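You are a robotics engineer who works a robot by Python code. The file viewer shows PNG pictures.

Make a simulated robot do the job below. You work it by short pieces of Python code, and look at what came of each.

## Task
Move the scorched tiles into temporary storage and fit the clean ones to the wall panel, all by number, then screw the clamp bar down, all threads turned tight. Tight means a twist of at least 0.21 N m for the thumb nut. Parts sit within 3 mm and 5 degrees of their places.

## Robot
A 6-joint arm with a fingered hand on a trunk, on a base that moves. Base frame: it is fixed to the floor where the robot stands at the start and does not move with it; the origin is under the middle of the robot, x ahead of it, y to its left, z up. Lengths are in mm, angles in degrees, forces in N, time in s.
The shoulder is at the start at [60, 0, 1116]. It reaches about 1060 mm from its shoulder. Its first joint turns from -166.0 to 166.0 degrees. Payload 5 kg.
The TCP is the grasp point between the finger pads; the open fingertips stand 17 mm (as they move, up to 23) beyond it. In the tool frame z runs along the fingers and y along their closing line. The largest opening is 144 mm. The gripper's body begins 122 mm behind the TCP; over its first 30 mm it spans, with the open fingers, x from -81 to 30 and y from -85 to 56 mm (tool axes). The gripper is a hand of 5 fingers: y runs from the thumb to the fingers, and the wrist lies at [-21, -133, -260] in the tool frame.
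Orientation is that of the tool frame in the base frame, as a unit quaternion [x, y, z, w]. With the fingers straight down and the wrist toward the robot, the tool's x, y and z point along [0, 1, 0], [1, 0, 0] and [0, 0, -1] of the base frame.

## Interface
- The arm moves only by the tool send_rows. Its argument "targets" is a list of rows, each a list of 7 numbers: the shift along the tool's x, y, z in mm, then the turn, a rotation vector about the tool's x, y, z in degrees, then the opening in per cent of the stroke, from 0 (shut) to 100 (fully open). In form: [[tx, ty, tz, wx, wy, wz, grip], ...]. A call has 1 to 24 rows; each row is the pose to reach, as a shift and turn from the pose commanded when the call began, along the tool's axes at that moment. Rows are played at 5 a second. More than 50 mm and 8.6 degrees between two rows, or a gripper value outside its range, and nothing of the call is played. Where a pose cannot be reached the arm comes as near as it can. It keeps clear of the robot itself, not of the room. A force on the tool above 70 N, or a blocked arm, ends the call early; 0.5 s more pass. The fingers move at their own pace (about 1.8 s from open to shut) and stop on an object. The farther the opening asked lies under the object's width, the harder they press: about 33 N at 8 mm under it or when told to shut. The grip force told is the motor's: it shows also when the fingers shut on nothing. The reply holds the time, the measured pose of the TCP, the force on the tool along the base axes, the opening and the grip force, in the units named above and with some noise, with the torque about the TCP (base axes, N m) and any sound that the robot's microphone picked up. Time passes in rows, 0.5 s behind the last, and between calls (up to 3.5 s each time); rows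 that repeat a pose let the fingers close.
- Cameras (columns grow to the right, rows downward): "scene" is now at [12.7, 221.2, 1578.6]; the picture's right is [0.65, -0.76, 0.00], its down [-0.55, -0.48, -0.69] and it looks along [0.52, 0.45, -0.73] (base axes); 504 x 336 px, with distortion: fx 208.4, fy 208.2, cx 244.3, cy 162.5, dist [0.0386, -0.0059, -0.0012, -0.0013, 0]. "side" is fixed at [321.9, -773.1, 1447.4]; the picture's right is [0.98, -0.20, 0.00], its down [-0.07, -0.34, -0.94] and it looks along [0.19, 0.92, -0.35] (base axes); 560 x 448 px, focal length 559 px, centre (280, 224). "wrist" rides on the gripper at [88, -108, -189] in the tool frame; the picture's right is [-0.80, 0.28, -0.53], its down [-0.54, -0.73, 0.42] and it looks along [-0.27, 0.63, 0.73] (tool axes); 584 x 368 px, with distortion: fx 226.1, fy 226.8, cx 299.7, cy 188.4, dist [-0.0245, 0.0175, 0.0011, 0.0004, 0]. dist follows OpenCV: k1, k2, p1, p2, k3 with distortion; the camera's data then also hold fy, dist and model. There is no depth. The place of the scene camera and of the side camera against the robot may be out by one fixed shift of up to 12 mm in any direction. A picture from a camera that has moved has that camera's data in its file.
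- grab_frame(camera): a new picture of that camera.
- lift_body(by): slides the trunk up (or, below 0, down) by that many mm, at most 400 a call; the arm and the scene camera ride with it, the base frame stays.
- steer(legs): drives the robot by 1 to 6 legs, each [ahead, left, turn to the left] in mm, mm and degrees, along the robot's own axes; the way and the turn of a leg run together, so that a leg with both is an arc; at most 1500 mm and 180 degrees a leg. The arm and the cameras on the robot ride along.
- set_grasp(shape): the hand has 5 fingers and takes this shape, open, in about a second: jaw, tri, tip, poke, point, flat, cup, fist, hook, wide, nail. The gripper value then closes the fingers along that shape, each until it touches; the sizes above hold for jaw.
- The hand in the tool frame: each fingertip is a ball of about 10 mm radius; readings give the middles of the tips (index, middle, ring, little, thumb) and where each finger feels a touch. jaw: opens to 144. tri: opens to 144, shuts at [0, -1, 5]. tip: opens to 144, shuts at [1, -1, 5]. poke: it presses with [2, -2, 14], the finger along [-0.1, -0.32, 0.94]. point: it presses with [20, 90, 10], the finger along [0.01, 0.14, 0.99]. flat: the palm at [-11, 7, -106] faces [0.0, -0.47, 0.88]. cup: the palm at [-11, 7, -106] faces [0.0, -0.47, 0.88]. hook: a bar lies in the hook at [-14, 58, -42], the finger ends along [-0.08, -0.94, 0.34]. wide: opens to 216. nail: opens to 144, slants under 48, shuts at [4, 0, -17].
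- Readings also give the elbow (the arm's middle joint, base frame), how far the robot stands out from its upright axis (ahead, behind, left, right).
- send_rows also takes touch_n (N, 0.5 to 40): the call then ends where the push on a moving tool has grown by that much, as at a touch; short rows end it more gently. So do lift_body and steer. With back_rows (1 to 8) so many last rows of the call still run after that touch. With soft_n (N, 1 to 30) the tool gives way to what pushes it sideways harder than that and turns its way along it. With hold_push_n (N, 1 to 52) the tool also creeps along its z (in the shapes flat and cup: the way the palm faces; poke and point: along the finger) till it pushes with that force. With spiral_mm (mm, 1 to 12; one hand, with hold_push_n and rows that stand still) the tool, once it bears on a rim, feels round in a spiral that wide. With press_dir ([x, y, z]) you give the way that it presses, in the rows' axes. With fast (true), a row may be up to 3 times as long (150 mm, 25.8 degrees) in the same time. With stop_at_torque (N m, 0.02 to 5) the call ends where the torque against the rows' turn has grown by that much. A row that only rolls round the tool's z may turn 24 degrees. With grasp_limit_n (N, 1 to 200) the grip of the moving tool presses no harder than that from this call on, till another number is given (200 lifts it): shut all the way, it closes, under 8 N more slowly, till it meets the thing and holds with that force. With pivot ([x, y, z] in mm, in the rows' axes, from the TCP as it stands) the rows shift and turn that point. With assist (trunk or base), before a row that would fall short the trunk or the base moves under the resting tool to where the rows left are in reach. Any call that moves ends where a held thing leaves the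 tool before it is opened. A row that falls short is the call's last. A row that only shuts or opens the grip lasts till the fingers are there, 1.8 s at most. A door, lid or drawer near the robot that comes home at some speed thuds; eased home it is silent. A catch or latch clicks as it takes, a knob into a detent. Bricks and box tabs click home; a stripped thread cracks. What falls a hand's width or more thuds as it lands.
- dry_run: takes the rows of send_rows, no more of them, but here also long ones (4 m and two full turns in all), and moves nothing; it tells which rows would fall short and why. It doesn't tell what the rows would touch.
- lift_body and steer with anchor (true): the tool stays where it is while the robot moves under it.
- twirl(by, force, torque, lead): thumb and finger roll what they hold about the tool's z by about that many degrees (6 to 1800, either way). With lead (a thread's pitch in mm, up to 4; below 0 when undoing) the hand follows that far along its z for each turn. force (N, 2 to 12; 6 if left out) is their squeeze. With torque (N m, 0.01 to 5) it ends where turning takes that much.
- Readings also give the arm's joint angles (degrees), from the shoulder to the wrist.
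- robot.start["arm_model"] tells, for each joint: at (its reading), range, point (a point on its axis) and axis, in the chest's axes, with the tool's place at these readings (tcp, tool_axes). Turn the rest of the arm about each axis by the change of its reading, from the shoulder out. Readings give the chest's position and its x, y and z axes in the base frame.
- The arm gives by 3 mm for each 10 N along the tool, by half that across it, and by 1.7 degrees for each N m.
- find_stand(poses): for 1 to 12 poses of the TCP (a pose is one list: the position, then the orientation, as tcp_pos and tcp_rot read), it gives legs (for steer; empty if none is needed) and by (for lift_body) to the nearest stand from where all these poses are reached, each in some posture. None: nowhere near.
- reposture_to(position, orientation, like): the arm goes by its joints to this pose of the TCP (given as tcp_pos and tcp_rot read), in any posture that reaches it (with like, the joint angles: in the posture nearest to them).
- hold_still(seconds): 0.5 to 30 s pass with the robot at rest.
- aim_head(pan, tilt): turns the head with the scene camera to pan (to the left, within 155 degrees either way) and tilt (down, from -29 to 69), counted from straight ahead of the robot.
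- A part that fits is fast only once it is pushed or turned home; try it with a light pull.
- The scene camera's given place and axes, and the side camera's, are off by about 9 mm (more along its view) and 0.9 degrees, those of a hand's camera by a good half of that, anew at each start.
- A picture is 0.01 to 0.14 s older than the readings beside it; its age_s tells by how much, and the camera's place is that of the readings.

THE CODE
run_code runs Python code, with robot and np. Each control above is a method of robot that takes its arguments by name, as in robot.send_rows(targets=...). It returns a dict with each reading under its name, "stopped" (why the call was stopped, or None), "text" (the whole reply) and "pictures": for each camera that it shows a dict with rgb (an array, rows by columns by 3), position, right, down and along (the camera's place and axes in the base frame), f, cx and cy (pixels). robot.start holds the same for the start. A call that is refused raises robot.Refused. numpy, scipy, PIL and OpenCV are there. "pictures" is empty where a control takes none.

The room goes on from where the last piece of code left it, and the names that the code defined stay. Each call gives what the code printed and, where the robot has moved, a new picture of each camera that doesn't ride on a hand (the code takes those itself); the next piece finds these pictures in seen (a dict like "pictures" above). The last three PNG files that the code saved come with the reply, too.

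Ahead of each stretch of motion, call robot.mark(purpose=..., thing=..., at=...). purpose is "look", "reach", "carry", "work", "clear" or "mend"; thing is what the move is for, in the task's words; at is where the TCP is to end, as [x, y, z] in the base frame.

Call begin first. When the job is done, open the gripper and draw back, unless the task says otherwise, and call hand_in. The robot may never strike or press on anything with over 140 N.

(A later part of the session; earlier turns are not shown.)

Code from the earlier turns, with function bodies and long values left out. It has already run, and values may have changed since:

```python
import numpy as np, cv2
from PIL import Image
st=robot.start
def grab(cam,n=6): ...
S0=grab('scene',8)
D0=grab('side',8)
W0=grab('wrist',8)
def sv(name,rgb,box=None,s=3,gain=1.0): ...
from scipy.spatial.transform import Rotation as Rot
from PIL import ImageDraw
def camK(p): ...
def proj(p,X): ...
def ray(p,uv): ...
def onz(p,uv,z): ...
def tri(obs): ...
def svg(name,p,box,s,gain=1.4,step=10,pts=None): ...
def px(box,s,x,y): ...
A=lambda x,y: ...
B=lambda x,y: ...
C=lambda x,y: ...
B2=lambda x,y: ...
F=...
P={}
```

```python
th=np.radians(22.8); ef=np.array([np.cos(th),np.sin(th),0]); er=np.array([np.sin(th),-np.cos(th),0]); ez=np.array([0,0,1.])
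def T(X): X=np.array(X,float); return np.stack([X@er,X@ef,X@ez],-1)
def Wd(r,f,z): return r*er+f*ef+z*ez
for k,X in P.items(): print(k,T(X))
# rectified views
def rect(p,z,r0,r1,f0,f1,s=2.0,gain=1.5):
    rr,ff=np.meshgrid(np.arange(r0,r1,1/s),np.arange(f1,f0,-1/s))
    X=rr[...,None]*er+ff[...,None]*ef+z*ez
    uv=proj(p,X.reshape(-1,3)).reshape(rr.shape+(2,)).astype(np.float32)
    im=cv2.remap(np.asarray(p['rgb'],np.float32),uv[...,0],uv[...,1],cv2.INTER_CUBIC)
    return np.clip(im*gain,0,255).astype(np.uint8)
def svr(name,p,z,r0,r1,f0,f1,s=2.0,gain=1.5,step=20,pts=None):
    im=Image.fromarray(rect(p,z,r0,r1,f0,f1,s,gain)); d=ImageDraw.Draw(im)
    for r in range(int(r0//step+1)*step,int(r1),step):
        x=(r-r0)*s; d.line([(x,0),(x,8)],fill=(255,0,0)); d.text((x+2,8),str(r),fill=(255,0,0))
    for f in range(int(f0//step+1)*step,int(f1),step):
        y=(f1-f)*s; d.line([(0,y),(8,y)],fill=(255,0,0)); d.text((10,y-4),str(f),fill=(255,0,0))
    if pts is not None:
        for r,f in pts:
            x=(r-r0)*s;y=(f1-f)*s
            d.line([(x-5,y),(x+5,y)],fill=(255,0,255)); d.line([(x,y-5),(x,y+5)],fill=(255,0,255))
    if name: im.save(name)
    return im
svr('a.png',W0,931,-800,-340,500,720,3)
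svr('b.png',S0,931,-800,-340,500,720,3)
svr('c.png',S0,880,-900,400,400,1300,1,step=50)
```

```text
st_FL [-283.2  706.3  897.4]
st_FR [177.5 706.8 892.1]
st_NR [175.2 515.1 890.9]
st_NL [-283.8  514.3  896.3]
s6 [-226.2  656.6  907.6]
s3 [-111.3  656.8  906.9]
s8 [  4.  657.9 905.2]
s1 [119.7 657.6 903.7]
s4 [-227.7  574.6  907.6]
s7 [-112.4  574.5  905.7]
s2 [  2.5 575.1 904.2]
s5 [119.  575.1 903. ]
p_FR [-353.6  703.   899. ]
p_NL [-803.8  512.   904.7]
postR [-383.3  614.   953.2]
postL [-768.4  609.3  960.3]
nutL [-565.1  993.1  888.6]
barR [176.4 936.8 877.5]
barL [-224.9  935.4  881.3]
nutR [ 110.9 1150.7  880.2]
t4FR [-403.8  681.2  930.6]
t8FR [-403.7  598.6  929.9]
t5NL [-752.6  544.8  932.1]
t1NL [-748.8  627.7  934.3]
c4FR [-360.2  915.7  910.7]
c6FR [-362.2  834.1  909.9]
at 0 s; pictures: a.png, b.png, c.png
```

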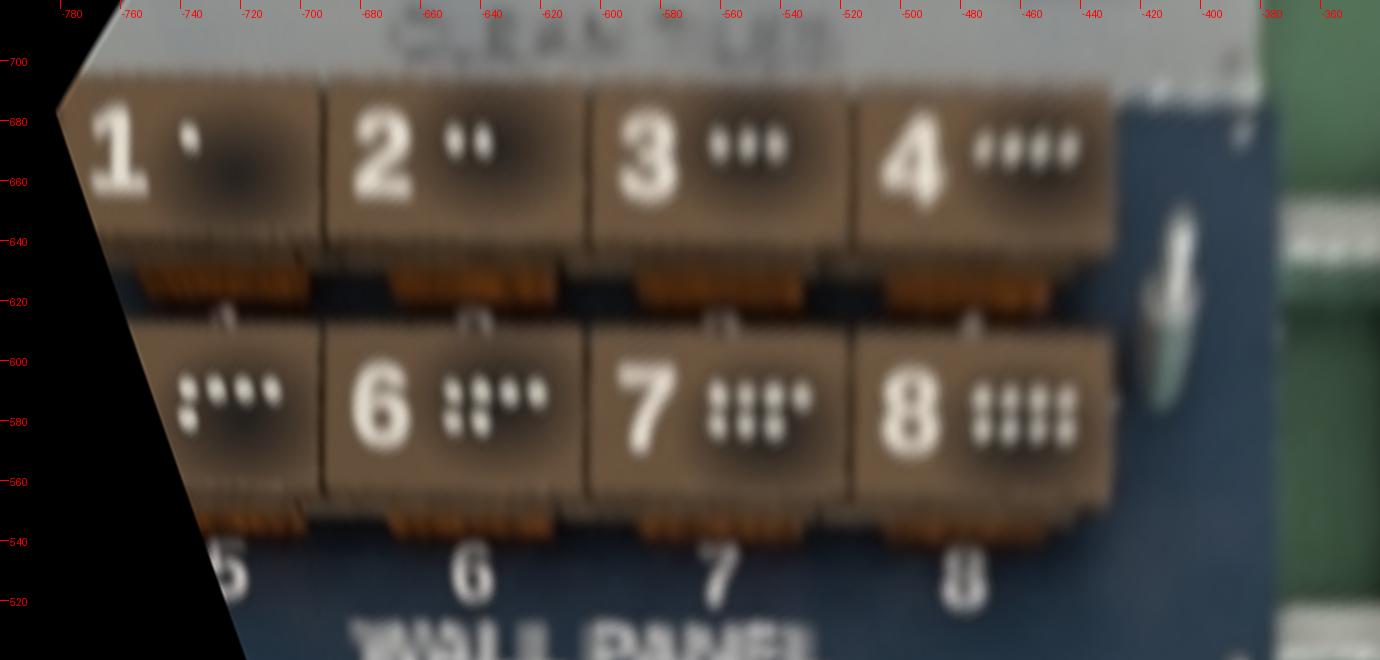

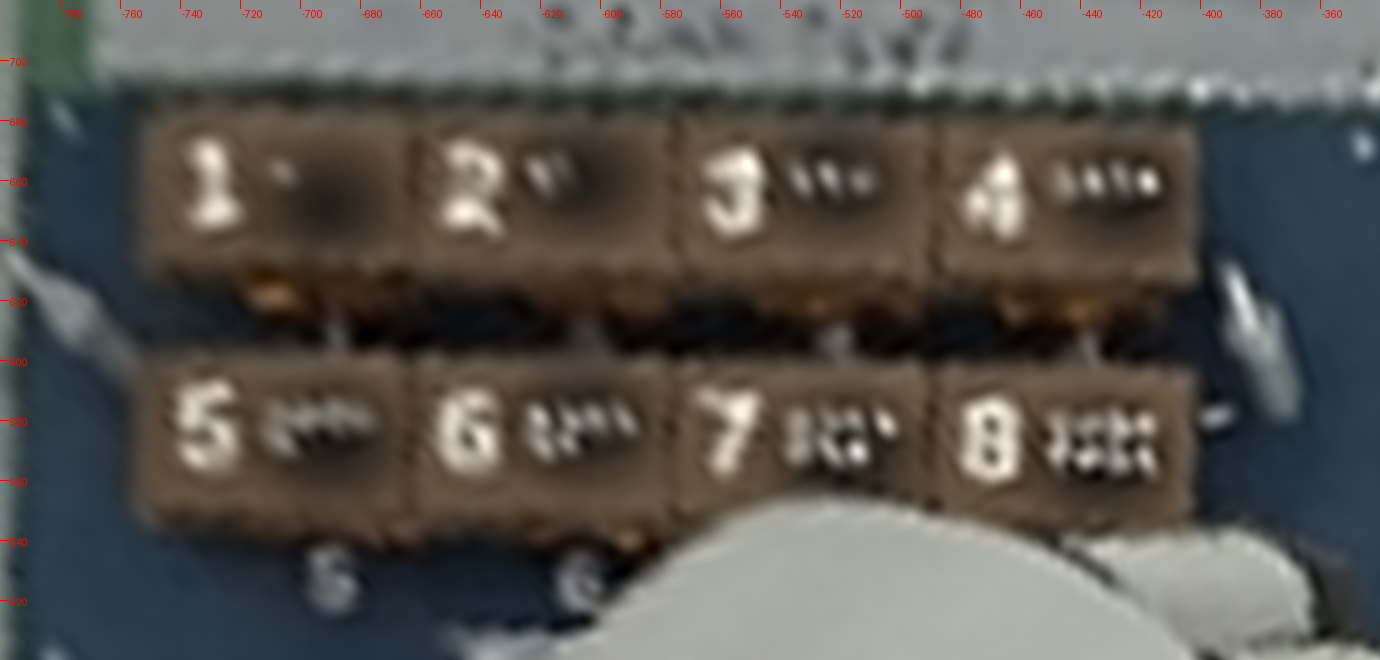

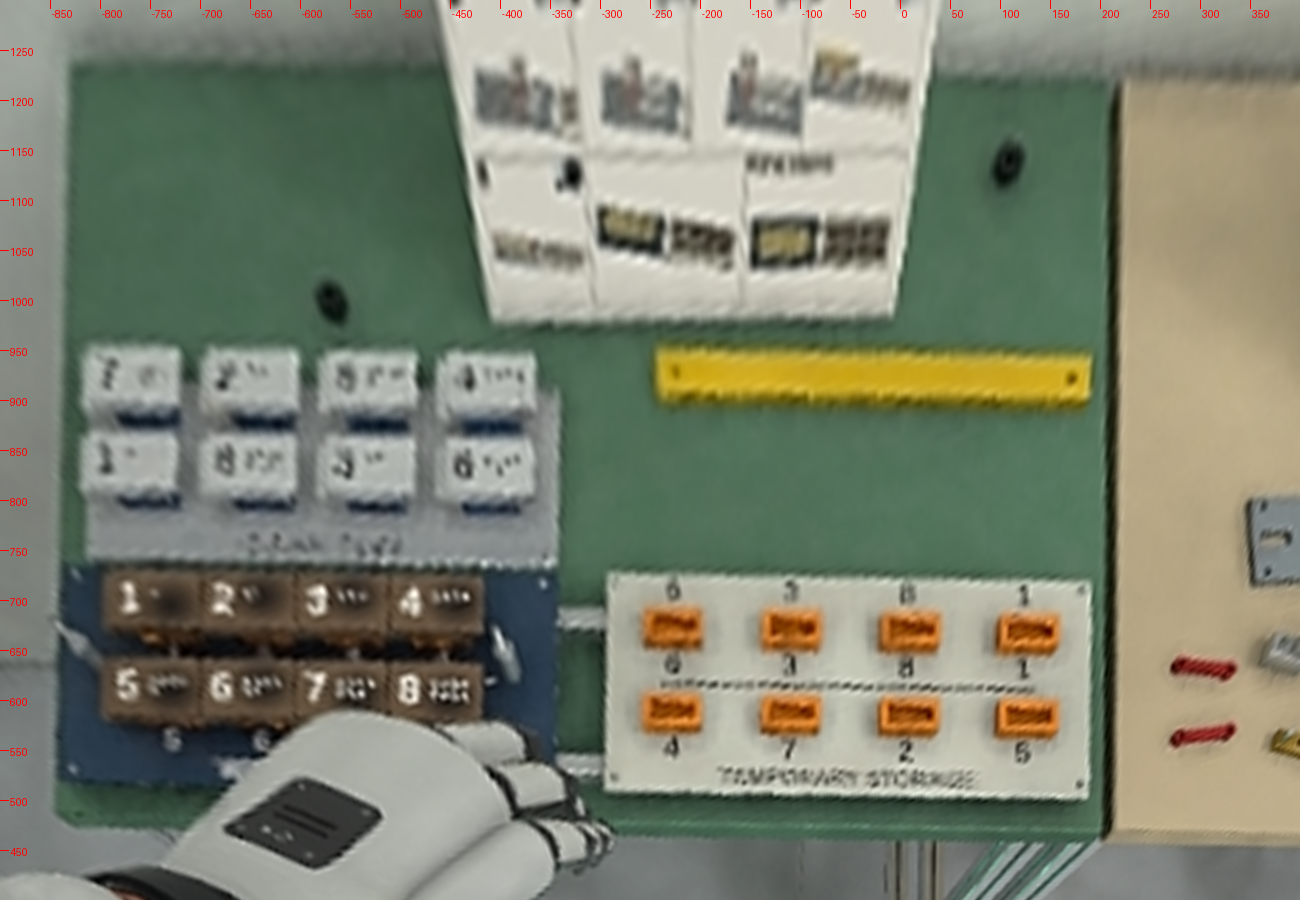

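```python
am=st['arm_model']
AT=np.array(am['at']); PT=np.array(am['point']); AX=np.array(am['axis']); RG=np.array(am['range'])
TCP0=np.array(am['tcp']); TA0=np.array(am['tool_axes']).T
def fk(q):
    R=np.eye(3); t=np.zeros(3); pts=[]
    for i in range(7):
        pts.append(R@PT[i]+t)
        if i==2: continue
        Ri=Rot.from_rotvec(AX[i]/np.linalg.norm(AX[i])*np.radians(q[i]-AT[i])).as_matrix()
        t=t+R@(PT[i]-Ri@PT[i]); R=R@Ri
    return R@TCP0+t, R@TA0, np.array(pts)
from scipy.optimize import least_squares
IDX=[0,1,3,4,5,6]
def ik(pos,Rm,q0,stand):
    x,y,h,zc=stand
    Rb=Rot.from_euler('z',h,degrees=True).as_matrix()
    p=Rb.T@(np.array(pos)-np.array([x,y,zc])); Rl=Rb.T@Rm
    def res(v):
        q=np.zeros(7); q[IDX]=v; a,b,_=fk(q)
        return np.r_[a-p, 300*Rot.from_matrix(b@Rl.T).as_rotvec()]
    s=least_squares(res,np.clip(np.array(q0)[IDX],RG[IDX,0]+.1,RG[IDX,1]-.1),bounds=(RG[IDX,0],RG[IDX,1]))
    q=np.zeros(7); q[IDX]=s.x
    return q,np.linalg.norm(s.fun),(fk(q)[2]@Rb.T+np.array([x,y,zc]))
def Rdown(yaw):  # yaw of tool y from base x, deg
    a=np.radians(yaw); y=np.array([np.cos(a),np.sin(a),0]); z=np.array([0,0,-1.]); return np.c_[np.cross(y,z),y,z]
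RT=Rdown(22.8)
tp={'p1':(-720,660,930),'p5':(-720,578,930),'p8':(-455,578,930),'s4':(-235,578,930),'s5':(110,578,930),'s1':(110,660,930),'c7':(-750,895,910),'c4':(-410,895,910),'bar':(-30,930,880),'nL':(-570,993,885),'nR':(105,1150,885),'poL':(-785,615,955),'p5h':(-720,578,1050),'s4h':(-235,578,1050)}
for (r,f,h,zc) in [(-300,60,22.8,1116),(-300,110,22.8,1116),(-250,110,22.8,1116),(-200,110,22.8,1116),(-200,60,22.8,1116)]:
    X=Wd(r,f,0); print('stand',r,f,h,zc,X)
    q=AT.copy()
    for k,v in tp.items():
        q,e,pts=ik(Wd(*v),RT,q,(X[0],X[1],h,zc)); print('  ',k,q,round(e,1))
poses=[list(Wd(*v))+list(Rot.from_matrix(RT).as_quat()) for v in list(tp.values())[:12]]
print(robot.find_stand(poses=poses))
```

```text
stand -300 60 22.8 1116 [-60.9 299.8   0. ]
   p1 [-44.6  30.9   0.   95.1 -57.7  41.   68.8] 0.0
   p5 [-51.   23.4   0.  106.8 -63.1  42.3  79.6] 0.0
   p8 [-22.6   1.4   0.  136.6 -66.9  17.6  75.6] 0.0
   s4 [  14.7   -1.     0.   139.3 -119.5  -12.   114.1] 0.0
   s5 [  53.    26.5    0.   102.  -118.   -44.9  101.8] 0.0
   s1 [  46.6   33.8    0.    90.2 -123.1  -43.9  112.4] 0.0
   c7 [-33.8  79.8   0.   11.8 -42.   68.2  22.2] 4.4
   c4 [ -8.   43.9   0.   76.4 -19.2  27.1  10.9] 0.0
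   bar [ 23.2  63.9   0.   45.1  10.7  44.7 -48.4] 0.0
   nL [-18.7  81.7   0.   11.8 -30.3  59.2   8.4] 9.6
   nR [ 24.5  84.9   0.   11.8  11.6  36.2 -43.5] 173.2
   poL [-52.2  31.7   0.   89.9 -57.5  50.   68.3] 0.0
   p5h [-51.   14.6   0.  100.5 -54.4  54.9  59.6] 0.0
   s4h [ 14.6 -13.7   0.  131.8  11.4  31.4 -37.2] 0.0
stand -300 110 22.8 1116 [-14.8 319.2   0. ]
   p1 [-48.3  26.2   0.  102.6 -61.2  41.5  75.6] 0.0
   p5 [-55.6  19.5   0.  112.7 -65.3  44.2  85.1] 0.0
   p8 [-26.3  -5.5   0.  144.1 -70.3  19.8  80.8] 0.0
   s4 [ 17.2  -8.5   0.  147.   57.2  13.5 -77.4] 0.5
   s5 [  57.5   22.6    0.   107.9   39.9   46.6 -108. ] 0.0
   s1 [ 50.4  29.2   0.   97.8  37.2  44.2 -97.3] 0.0
   c7 [ -36.1   60.7    0.    46.6  164.   -52.9 -113.8] 0.2
   c4 [  -9.2   36.2    0.    89.9  164.   -20.6 -147.3] 5.2
   bar [  17.6   46.3    0.    80.5  164.   -12.5 -172. ] 85.8
   nL [ -20.7   60.3    0.    52.   164.   -38.8 -131.4] 13.6
   nR [  19.6   77.1    0.    29.2  164.   -21.8 -169.4] 173.5
   poL [-56.2  27.5   0.   96.6 146.8 -50.9 -79.2] 0.0
   p5h [-55.6  10.1   0.  106.4 153.7 -56.9 -85.3] 0.0
   s4h [   3.   -24.4    0.   143.7  164.   -24.9 -156.1] 60.2
stand -250 110 22.8 1116 [  4.5 273.1   0. ]
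   p1 [-51.7  31.5   0.   94.2 -59.7  46.3  73.4] 0.0
   p5 [-58.7  25.1   0.  104.4 -63.6  48.4  82.6] 0.0
   p8 [-34.1  -1.6   0.  140.  -71.5  25.3  85.3] 0.0
   s4 [  7.2  -9.2   0.  147.   31.7   9.  -42. ] 7.9
   s5 [  54.2   17.2    0.   115.9   44.    42.4 -107.8] 0.0
   s1 [ 46.8  24.1   0.  105.7  41.2  39.6 -96.7] 0.0
   c7 [ -39.5   67.     0.    36.   164.   -57.9 -110.1] 11.1
   c4 [ -13.3   37.8    0.    86.9  162.6  -23.9 -141.2] 0.0
   bar [  14.5   44.5    0.    83.4  164.   -11.8 -170.2] 73.8
   nL [ -24.3   64.3    0.    44.8  164.   -43.4 -127.1] 16.0
   nR [  17.1   75.9    0.    30.9  164.   -22.8 -167.2] 158.5
   poL [-58.9  33.6   0.   86.8 150.6 -55.7 -79.1] 0.0
   p5h [-58.7  16.5   0.   98.1 155.6 -60.9 -83. ] 0.0
   s4h [  -3.3  -25.3    0.   143.6  164.   -27.5 -149.9] 43.4
stand -200 110 22.8 1116 [ 23.9 227.    0. ]
   p1 [-54.6  37.3   0.   84.7 -58.4  51.3  70.4] 0.0
   p5 [-61.3  31.    0.   95.1 -62.   52.9  79.5] 0.0
   p8 [-40.6   2.8   0.  135.  -70.9  30.2  87.3] 0.0
   s4 [ -3.2  -9.4   0.  147.  -18.5   7.9  16.8] 9.2
   s5 [  50.3   12.     0.   123.2   48.1   38.4 -107. ] 0.0
   s1 [ 42.8  19.4   0.  112.7  45.1  35.1 -95.5] 0.0
   c7 [ -42.5   73.1    0.    25.7  164.   -61.6 -107.4] 26.9
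   c4 [ -17.8   39.8    0.    83.5  159.2  -27.2 -133. ] 0.0
   bar [  11.3   43.1    0.    85.3  164.   -11.9 -167.6] 62.1
   nL [ -27.8   69.     0.    36.7  164.   -47.8 -123.2] 21.8
   nR [  14.5   74.7    0.    32.5  164.   -23.8 -165. ] 144.9
   poL [-61.2  40.5   0.   75.6 154.7 -61.3 -79.4] 0.0
   p5h [-61.3  23.2   0.   88.7 157.9 -65.2 -81.5] 0.0
   s4h [  -9.6  -25.     0.   142.5  164.   -30.1 -143.7] 26.8
stand -200 60 22.8 1116 [-22.2 207.6   0. ]
   p1 [-50.9  42.    0.   76.7 -55.7  51.6  63.8] 0.0
   p5 [-57.1  34.6   0.   89.1 -60.   51.7  74.2] 0.0
   p8 [-36.    8.3   0.  128.2 -68.   27.7  81.8] 0.0
   s4 [ -2.7  -2.6   0.  141.1 -21.7   5.6  20.9] 0.0
   s5 [  45.5   16.4    0.   117.    46.8   36.1 -100.2] 0.0
   s1 [ 39.1  24.4   0.  105.2  41.3  34.3 -87.8] 0.0
   c7 [ -40.1   77.4    0.    19.   164.   -59.1 -110.8] 51.5
   c4 [ -16.9   47.1    0.    71.3  164.   -31.7 -136.8] 4.8
   bar [  10.2   49.5    0.    74.7  164.   -15.8 -165. ] 68.4
   nL [ -26.6   75.6    0.    25.8  164.   -48.1 -124.8] 46.8
   nR [  14.    78.9    0.    25.7  164.   -23.1 -164.5] 169.3
   poL [-57.4  45.    0.   68.  156.7 -61.4 -85.2] 0.0
   p5h [-57.1  27.3   0.   82.6 159.  -64.  -87.1] 0.0
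   s4h [  -7.8  -16.     0.   135.5  164.   -27.2 -146.1] 25.9
{'stopped': None, 'text': 'legs: None\nby: None', 'legs': None, 'by': None, 'pictures': {}}
at 0 s; pictures: scene, side
```

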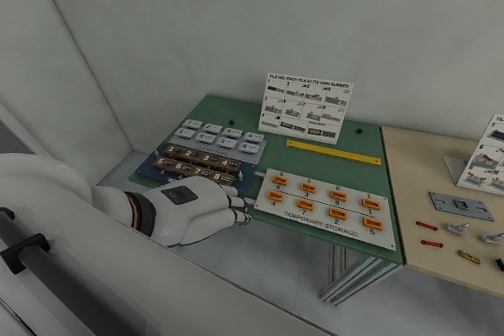

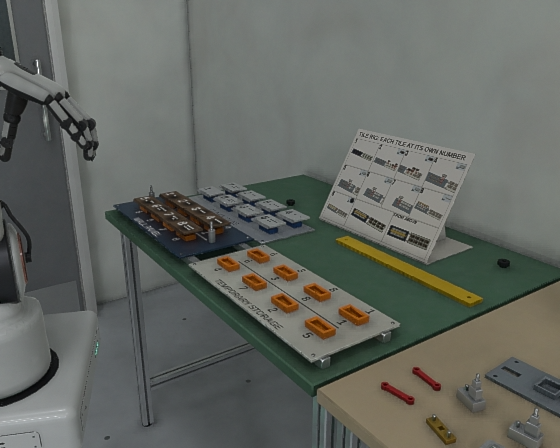

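```python
way=[(-720,660,1000),(-720,660,930),(-720,578,930),(-600,578,980),(-455,578,930),(-340,578,990),(-235,578,930),(-110,578,990),(0,578,930),(110,578,930),(110,660,990),(-100,700,990),(-30,930,880),(-30,930,990),(-300,800,1000),(-410,895,910),(-600,895,990),(-750,895,910),(-750,895,990),(-570,993,885),(-700,800,990),(-785,615,960),(-395,615,960)]
for (r,f,zc) in [(-330,60,1000),(-330,100,1000),(-330,100,900),(-330,100,800),(-330,130,950),(-330,130,850),(-380,100,950),(-380,120,900),(-380,120,1000)]:
    X=Wd(r,f,0); q=np.array([-44,25,0,100,-50,50,60.]); out=[]
    for v in way:
        q,e,pts=ik(Wd(*v),RT,q,(X[0],X[1],22.8,zc)); out.append(np.r_[q,e])
    out=np.array(out); print((r,f,zc),'min',out.min(0),'max',out.max(0),[way[i] for i in np.where(out[:,7]>.5)[0]])
```

```text
(-330, 60, 1000) min [-50.3 -18.7   0.   11.8 -54.   31.9 -91.8   0. ] max [ 54.8  73.2   0.  131.2  27.   81.1  59.8  20.2] [(-30, 930, 990), (-750, 895, 910), (-750, 895, 990), (-570, 993, 885)]
(-330, 100, 1000) min [-53.6 -25.9   0.   23.2 -55.9  34.  -96.4   0. ] max [ 58.3  58.5   0.  136.9  27.9  80.1  63.7   0. ] []
(-330, 100, 900) min [-53.6 -27.3   0.   11.8 -53.7  51.  -90.9   0. ] max [ 58.3  65.2   0.  126.   16.7  90.3  48.9  24.7] [(-30, 930, 990), (-750, 895, 910), (-750, 895, 990), (-570, 993, 885)]
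(-330, 100, 800) min [-53.6 -24.7   0.   11.8 -56.7  67.1 -87.9   0. ] max [ 58.3  58.6   0.  112.1   7.7 100.4  35.4  59.4] [(-30, 930, 880), (-30, 930, 990), (-600, 895, 990), (-750, 895, 910), (-750, 895, 990), (-570, 993, 885)]
(-330, 130, 950) min [-56.2 -32.6   0.   29.2 -55.3  40.7 -96.8   0. ] max [ 61.1  51.1   0.  135.6  22.2  82.3  58.6   0. ] []
(-330, 130, 850) min [-56.3 -31.4   0.   11.8 -56.   56.3 -92.5   0. ] max [ 61.1  56.4   0.  122.8  12.5  95.6  44.5  25.8] [(-30, 930, 990), (-750, 895, 990)]
(-380, 100, 950) min [-50.2 -26.1   0.   11.8 -52.2  40.5 -95.2   0. ] max [ 60.9  61.4   0.  133.7  21.1  85.3  53.7  19. ] [(-30, 930, 990)]
(-380, 120, 900) min [-52.  -29.6   0.   11.8 -52.8  48.6 -95.3   0. ] max [ 62.6  57.6   0.  130.2  16.5  89.8  48.   22.4] [(-30, 930, 990)]
(-380, 120, 1000) min [ -52.   -28.4    0.    27.5  -55.6   32.6 -100.     0. ] max [ 62.6  56.    0.  141.5  26.8  76.7  63.7   0. ] []
at 0 s; pictures: none, as the robot has not moved
```

```python
print('floor corner',T(onz(S0,[(133,150),(105,175),(90,178)],0)))
print('side floor-wall',T(onz(D0,[(100,305),(135,298),(147,424)],0)))
print('leg foot', T(onz(S0,[(330,303)],0)), T(onz(W0,[(55,225),(268,247)],0)))
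print('table corners',T(onz(S0,[(128,178),(405,262),(208,95),(381,126)],875)))
svg('a.png',D0,(0,0,200,448),2,1.4,50)
svg('b.png',S0,(0,0,504,336),2,1.6,50)
```

```text
floor corner [[-1864.8  1317.2     0. ]
 [-1885.7   938.      0. ]
 [-1989.9   865.2     0. ]]
side floor-wall [[-1907.6   703.9     0. ]
 [-1878.5   887.9     0. ]
 [ -874.2   556.      0. ]]
leg foot [[233.  523.3   0. ]] [[-857.8  559.3    0. ]
 [ 169.   555.6    0. ]]
table corners [[-847.5  487.9  875. ]
 [ 212.3  474.9  875. ]
 [-820.5 1239.6  875. ]
 [ 224.4 1221.   875. ]]
at 0 s; pictures: a.png, b.png
```

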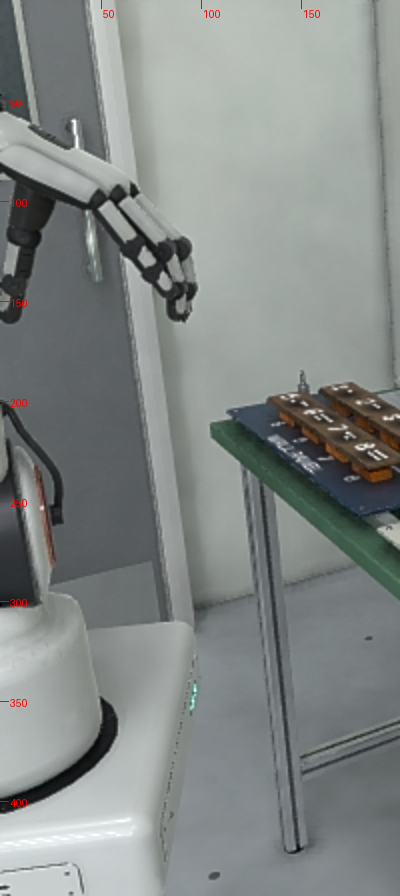

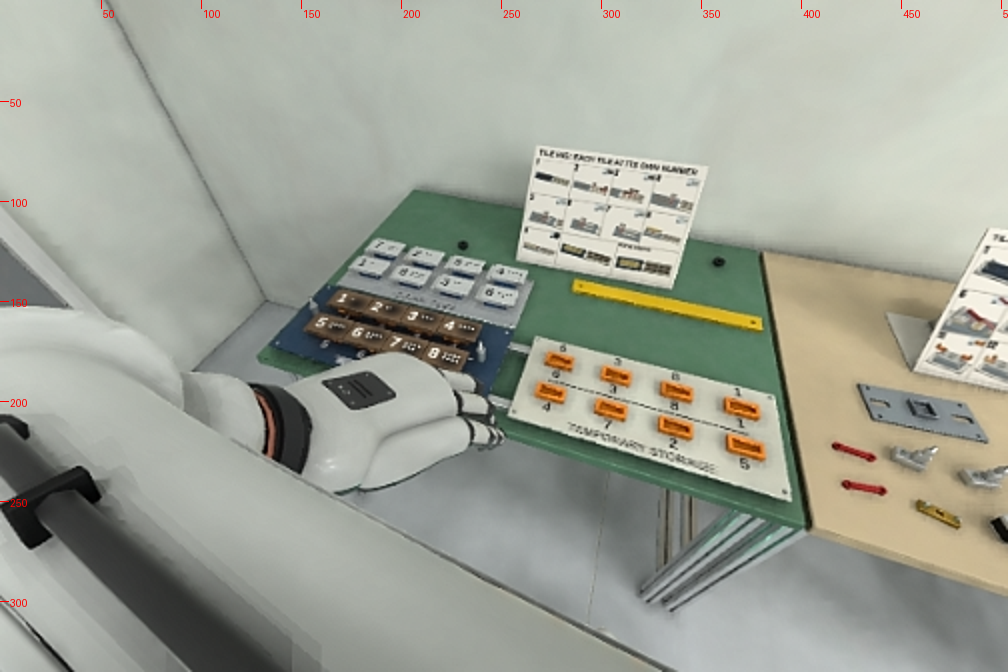

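```python
for z in (0,300,500,600,700):
    print(z,onz(W0,[(168,366),(190,315),(245,283),(285,292),(240,350)],z)[:,:2].round().tolist())
sq=np.array([[x,y,z] for z in (0,300,450) for x,y in [(319,319),(319,0),(0,319),(-319,319),(319,-319)]])
print(proj(W0,sq)); print(proj(D0,sq))
svg('a.png',W0,(0,150,584,368),2,1.7,50)
```

```text
0 [[-127.0, 277.0], [72.0, 299.0], [317.0, 105.0], [374.0, -159.0], [18.0, -14.0]]
300 [[-103.0, 327.0], [52.0, 344.0], [243.0, 193.0], [288.0, -13.0], [10.0, 100.0]]
500 [[-87.0, 360.0], [39.0, 374.0], [195.0, 251.0], [231.0, 84.0], [5.0, 176.0]]
600 [[-79.0, 377.0], [33.0, 389.0], [170.0, 281.0], [203.0, 132.0], [3.0, 214.0]]
700 [[-71.0, 394.0], [26.0, 404.0], [146.0, 310.0], [174.0, 181.0], [0.0, 252.0]]
[[212.4 266.1]
 [260.4 290.2]
 [177.2 329.8]
 [122.1 427.7]
 [302.7 311.3]
 [228.6 255.1]
 [284.8 284.7]
 [188.  332.8]
 [115.7 468.8]
 [333.  309.9]
 [239.6 247.6]
 [301.  281. ]
 [195.9 334.9]
 [109.3 504.7]
 [352.7 309. ]]
[[ 197.6  591. ]
 [ 207.1  729.9]
 [  73.2  614.9]
 [ -62.   640.7]
 [ 222.8  957.3]
 [ 191.5  505.9]
 [ 200.3  635.2]
 [  57.1  527.7]
 [ -89.8  551.6]
 [ 215.5  857.6]
 [ 188.1  458.4]
 [ 196.4  580.9]
 [  48.1  478.9]
 [-105.4  501.4]
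 [ 211.1  797.6]]
at 0 s; pictures: a.png
```

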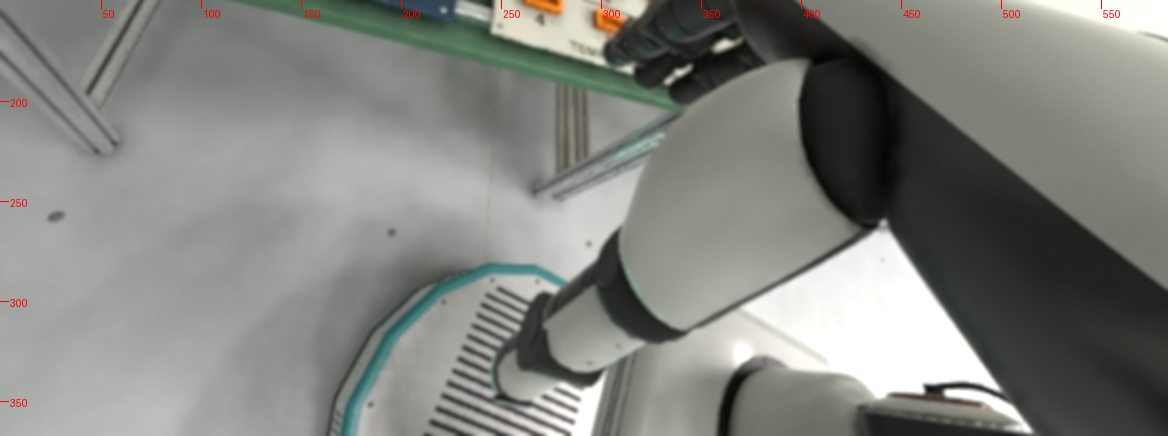

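```python
robot.mark(purpose='reach',thing='scorched tiles on the wall panel',at=[-105,765,1061])
r=robot.steer(legs=[[43,348,22.8]]); print(r['text'])
r=robot.lift_body(by=-116); print(r['text'])
r=robot.aim_head(pan=-15,tilt=46); 
r=robot.set_grasp(shape='tri'); print(r['text'])
last=r
S1=grab('scene',8); D1=grab('side',4); W1=grab('wrist',8)
print({k:v for k,v in W1.items() if k!='rgb'}); print({k:v for k,v in S1.items() if k!='rgb'})
sv('a.png',S1['rgb'],None,2.5,1.5); sv('b.png',W1['rgb'],None,2,1.5)
```

```text
clock: 2.1
tcp_pos: [-102.7, 762.7, 1177.0]
tcp_rot: [0.554, 0.832, 0.0, 0.002]
contact_force: [0.6, 1.5, -0.9]
torque: [-0.12, -0.06, 0.01]
grip_width: 143.6
grip_force: 0.0
shape: jaw
fingertips: [[9.1, 81.3, 5.0], [-16.4, 82.5, 6.2], [-38.8, 82.7, -0.7], [-61.2, 80.3, -26.1], [0.0, -82.8, 3.2]]
joint angles: [-104.5, -7.0, 0.0, 107.0, -71.4, 110.4, 71.8]
elbow: [32.1, 362.4, 1471.5]
trunk travel left (down, up): [-525.0, 65.0]
robot x, y, heading: [-24.1, 342.7, 22.9]
stands out: [319.0, 319.0, 524.0, 319.0]
chest position: [-27.2, 345.3, 1115.3]
chest axes: [[0.9221, 0.3869, 0.0004], [-0.3869, 0.9221, -0.0029], [-0.0015, 0.0026, 1.0]]
head pan, tilt: [40.8, 46.6]
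clock: 4.1
tcp_pos: [-102.4, 762.6, 1061.1]
tcp_rot: [0.555, 0.832, -0.001, 0.001]
contact_force: [-0.5, 0.8, -0.3]
torque: [0.01, -0.05, 0.05]
grip_width: 143.6
grip_force: 0.1
shape: jaw
fingertips: [[9.1, 81.3, 5.0], [-16.4, 82.5, 6.2], [-38.8, 82.7, -0.7], [-61.2, 80.3, -26.1], [0.0, -82.8, 3.2]]
joint angles: [-104.4, -6.9, 0.0, 107.3, -71.0, 109.7, 72.4]
elbow: [31.8, 364.0, 1358.3]
trunk travel left (down, up): [-409.0, 181.0]
robot x, y, heading: [-24.1, 342.7, 22.9]
stands out: [319.0, 319.0, 522.0, 319.0]
chest position: [-26.8, 343.9, 1003.1]
chest axes: [[0.9221, 0.3869, 0.0005], [-0.3869, 0.9221, -0.0013], [-0.001, 0.001, 1.0]]
head pan, tilt: [40.8, 46.6]
clock: 6.7
tcp_pos: [-102.4, 762.8, 1061.0]
tcp_rot: [0.555, 0.832, -0.001, 0.001]
contact_force: [0.9, 0.1, 0.1]
torque: [0.01, 0.0, -0.03]
grip_width: 142.1
grip_force: 0.0
shape: tri
fingertips: [[11.9, 80.5, 4.8], [-12.9, 81.7, 6.0], [-35.9, -10.4, -72.1], [-51.5, -12.6, -80.0], [0.0, -82.8, 3.2]]
joint angles: [-104.4, -6.8, 0.0, 107.2, -71.0, 109.8, 72.3]
elbow: [31.8, 364.0, 1358.3]
trunk travel left (down, up): [-409.0, 181.0]
robot x, y, heading: [-24.1, 342.7, 22.9]
stands out: [319.0, 319.0, 523.0, 319.0]
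chest position: [-26.8, 343.9, 1003.0]
chest axes: [[0.9221, 0.3869, 0.0005], [-0.3869, 0.9221, -0.0013], [-0.001, 0.001, 1.0]]
head pan, tilt: [-15.0, 46.1]
{'position': array([-236.2,  802.8, 1250.1]), 'right': array([ 0.6, -0.6,  0.5]), 'down': array([-0.5, -0.8, -0.4]), 'along': array([ 0.7, -0. , -0.7]), 'f': 226.1, 'cx': 299.7, 'cy': 188.4, 'fy': 226.8, 'dist': array([-0.,  0.,  0.,  0.,  0.]), 'model': 'radial', 'age_s': 0.045}
{'position': array([ -45.7,  478.3, 1466.3]), 'right': array([ 0.1, -1. ,  0. ]), 'down': array([-0.7, -0.1, -0.7]), 'along': array([ 0.7,  0.1, -0.7]), 'f': 208.4, 'cx': 244.3, 'cy': 162.5, 'fy': 208.2, 'dist': array([ 0., -0., -0., -0.,  0.]), 'model': 'radial', 'age_s': 0.052}
at 7 s; pictures: scene, side, a.png, b.png
```

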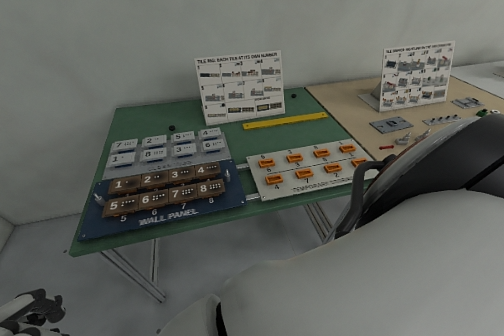

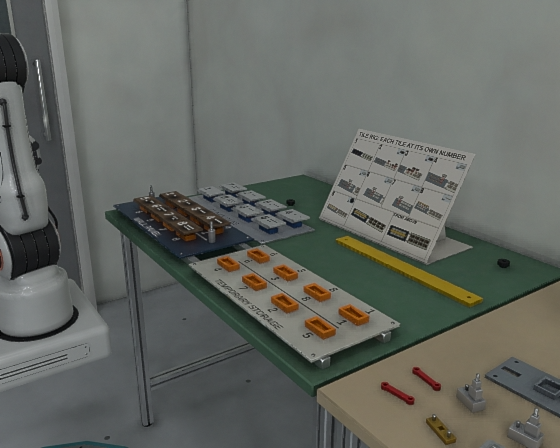

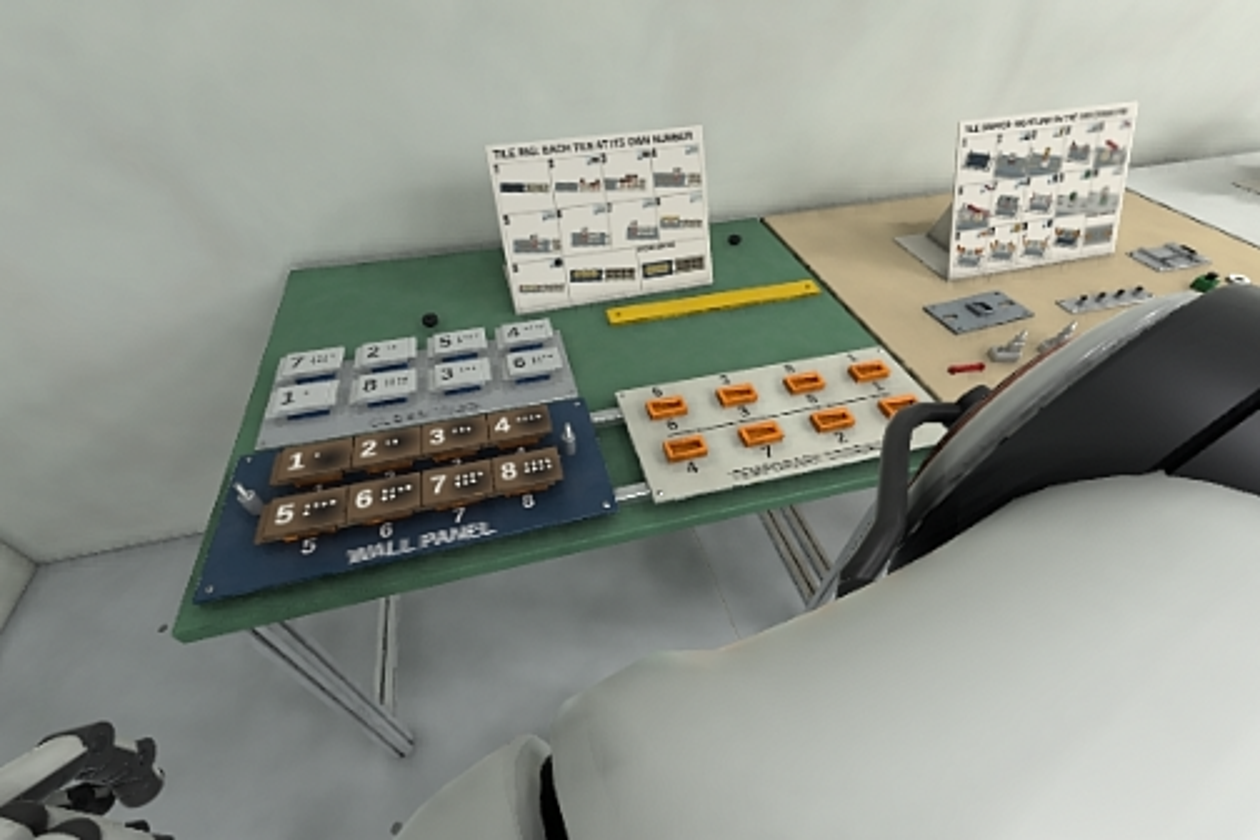

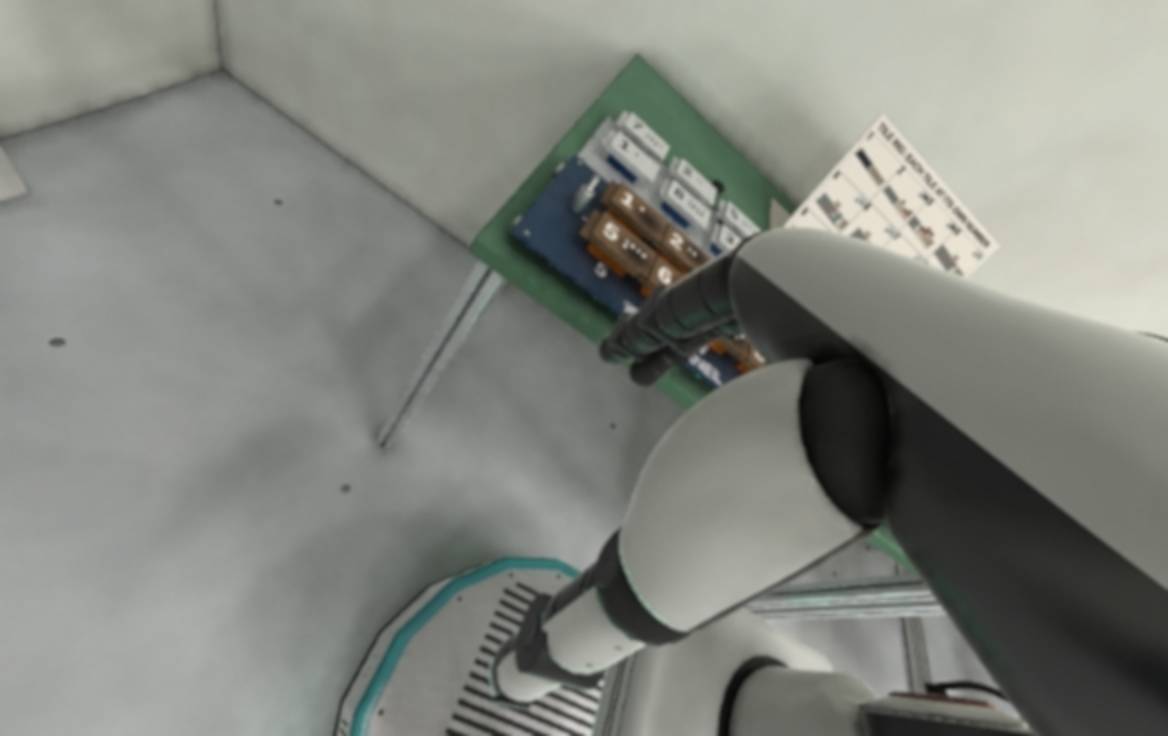

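```python
from scipy.spatial.transform import Slerp
LOG=[]
def pose_of(r): return np.array(r['tcp_pos'],float), Rot.from_quat(r['tcp_rot']).as_matrix()
def rows_for(ways,p0,R0,g0,vmax=45,wmax=7.5,smooth=True,nmin=1,blend=0):
    # ways: list of (pos,R,grip); polyline with rounded corners, eased speed
    Ps=[np.array(p0,float)]+[np.array(w[0],float) for w in ways]; Rs=[R0]+[w[1] for w in ways]; Gs=[g0]+[w[2] for w in ways]
    seg=[max(np.linalg.norm(Ps[i+1]-Ps[i]), np.degrees(Rot.from_matrix(Rs[i].T@Rs[i+1]).magnitude())*vmax/wmax,1e-3) for i in range(len(ways))]
    cs=np.r_[0,np.cumsum(seg)]; L=cs[-1]
    n=max(nmin,int(np.ceil(L/vmax)))
    while True:
        if smooth and n>2:
            w=np.minimum(np.minimum(np.arange(1,n+1),np.arange(n,0,-1))*0.4,1.0)
        else: w=np.ones(n)
        if L*w.max()/w.sum()<=vmax: break
        n+=1
    ss=np.cumsum(w)/w.sum()*L; ss[-1]=L
    sl=Slerp(cs,Rot.from_matrix(Rs)); Pa=np.array(Ps)
    def pos(s):
        p=np.array([np.interp(s,cs,Pa[:,k]) for k in range(3)])
        for i in range(1,len(cs)-1):
            b=min(blend,seg[i-1]/2,seg[i]/2)
            if b>0 and abs(s-cs[i])<b:
                a0=np.array([np.interp(cs[i]-b,cs,Pa[:,k]) for k in range(3)]); a1=np.array([np.interp(cs[i]+b,cs,Pa[:,k]) for k in range(3)])
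                t=(s-cs[i]+b)/(2*b); p=(1-t)**2*a0+2*t*(1-t)*Pa[i]+t*t*a1
        return p
    rows=[]
    for s in ss:
        Rm=sl(min(s,L)).as_matrix()
        rows.append(list(R0.T@(pos(s)-p0))+list(np.degrees(Rot.from_matrix(R0.T@Rm).as_rotvec()))+[float(np.interp(s,cs,Gs))])
    return rows
GRIP=100.
def show(r):
    p,R=pose_of(r); e=np.degrees(Rot.from_matrix(R@RT.T).as_rotvec())
    print('t',r['clock'],'T',T(p),'rot',np.round(T(e),2).tolist(),'F',T(r['contact_force']),'M',np.round(T(r['torque']),2).tolist(),'w',r['grip_width'],'gf',r['grip_force'],'stop',r['stopped'])
    extra=[l for l in r['text'].split('\n') if not l.startswith(('clock','tcp_','contact_force','torque','grip_','shape','fingertips','joint angles','elbow','trunk travel','robot x','stands out','chest','head pan'))]
    if extra: print('   ',extra)
def send(rows,quiet=False,**kw):
    global last,GRIP
    r=robot.send_rows(targets=[[float(x) for x in row] for row in rows],**kw); last=r; GRIP=rows[-1][6]; LOG.append(r)
    if not quiet: show(r)
    return r
def go(ways,vmax=45,wmax=7.5,blend=25,hold=0,nmin=1,smooth=True,quiet=False,**kw):
    p0,R0=pose_of(last)
    rows=rows_for(ways,p0,R0,GRIP,vmax,wmax,smooth,nmin,blend)
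    rows+= [rows[-1]]*hold
    assert len(rows)<=24,len(rows)
    return send(rows,quiet,**kw)
def snap(n=5):
    p=grab('wrist',n); p['tcp']=pose_of(last); p['tips']=np.array(last['fingertips']); return p
W1['tcp']=pose_of(last); W1['tips']=np.array(last['fingertips'])
W0['tcp']=pose_of(st); W0['tips']=np.array(st['fingertips'])
tgt=Wd(-735,500,1030)
robot.mark(purpose='reach',thing='scorched tile 1',at=list(Wd(-725,662,935)))
r=go([(tgt,RT,43)],hold=1)
print(r['fingertips'],r['joint angles'])
W2=snap(8)
sv('a.png',W2['rgb'],None,2.4,1.5)
```

```text
t 9.7 T [-735.5  499.7 1031.5] rot [0.06, -0.1, 0.04] F [0.2 0.3 0.4] M [-0.02, 0.01, 0.01] w 62.1 gf 0.1 stop None
    ["joints allow a turn about the tool's z of: [90.0, -160.0]"]
[[11.7, 41.4, 4.9], [-12.7, 40.8, 6.0], [-34.9, -10.2, -78.8], [-52.5, -11.9, -87.8], [-1.1, -42.1, 4.1]] [-63.1, -1.9, 0.0, 106.4, -57.9, 73.4, 56.5]
at 10 s; pictures: scene, side, a.png
```

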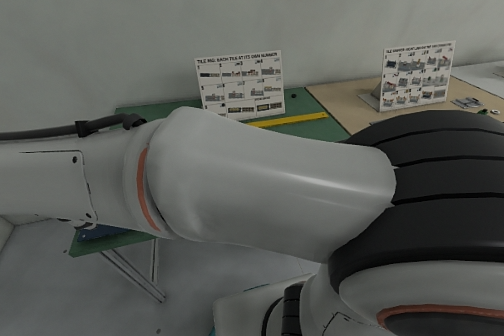

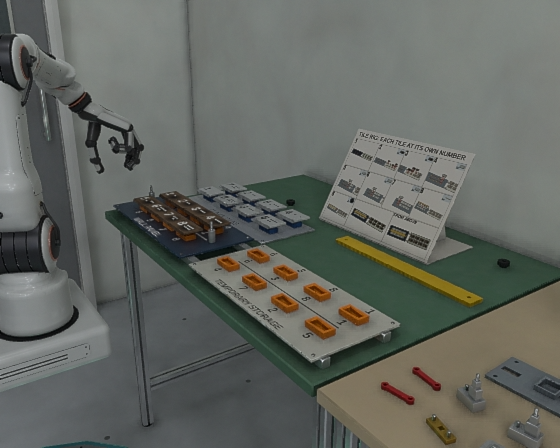

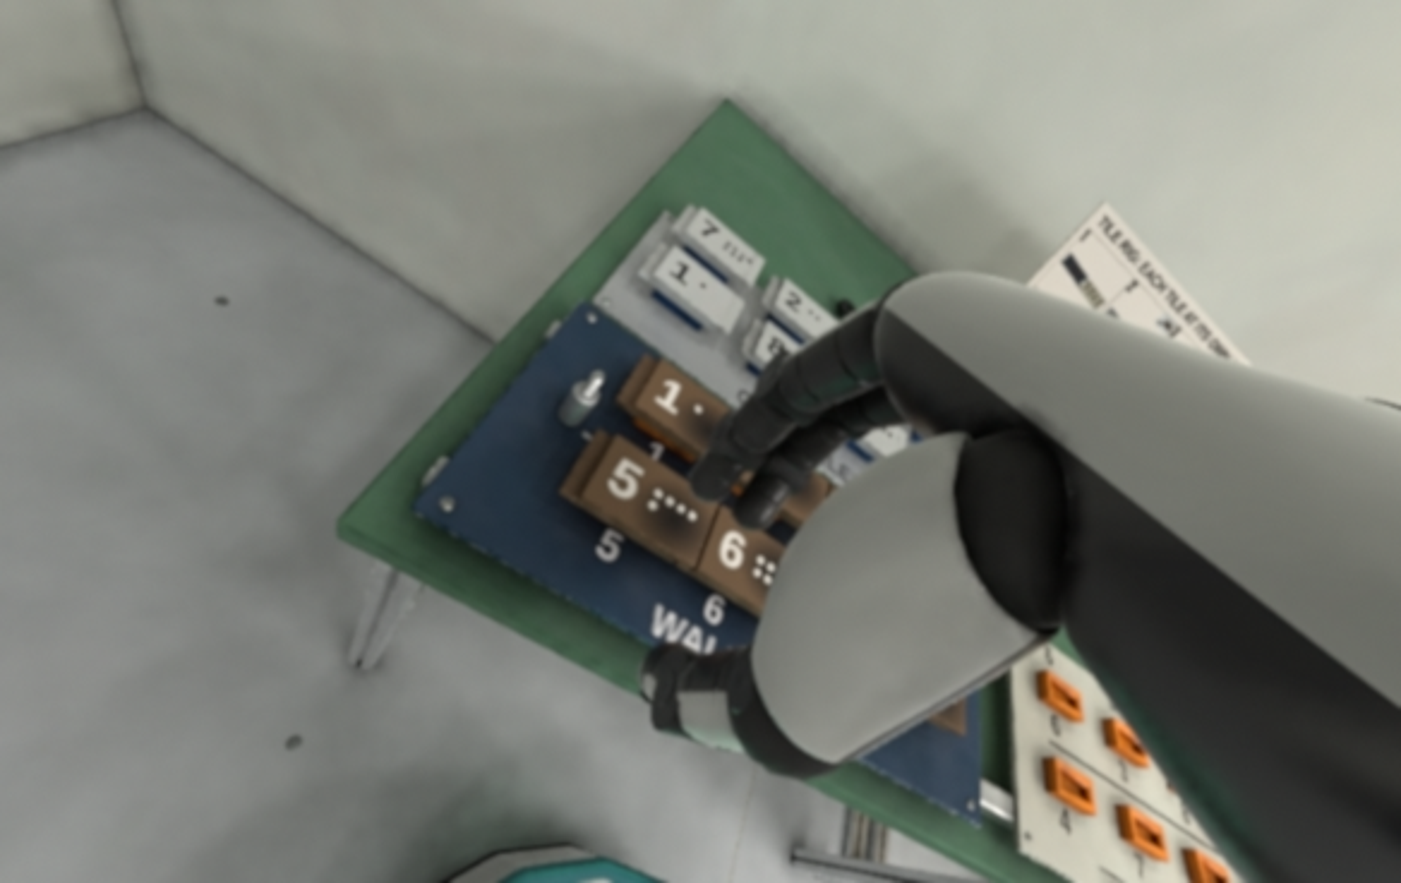

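```python
D2=grab('side',8)
p,R=W2['tcp']; tips=p+W2['tips']@R.T
svg('a.png',D2,(70,100,170,190),10,1.6,pts=proj(D2,tips))
svg('b.png',W2,(160,110,360,330),5,1.7,pts=proj(W2,tips))
svg('c.png',S1,(70,120,260,250),7,1.6)
```

```text
at 10 s; pictures: a.png, b.png, c.png
```

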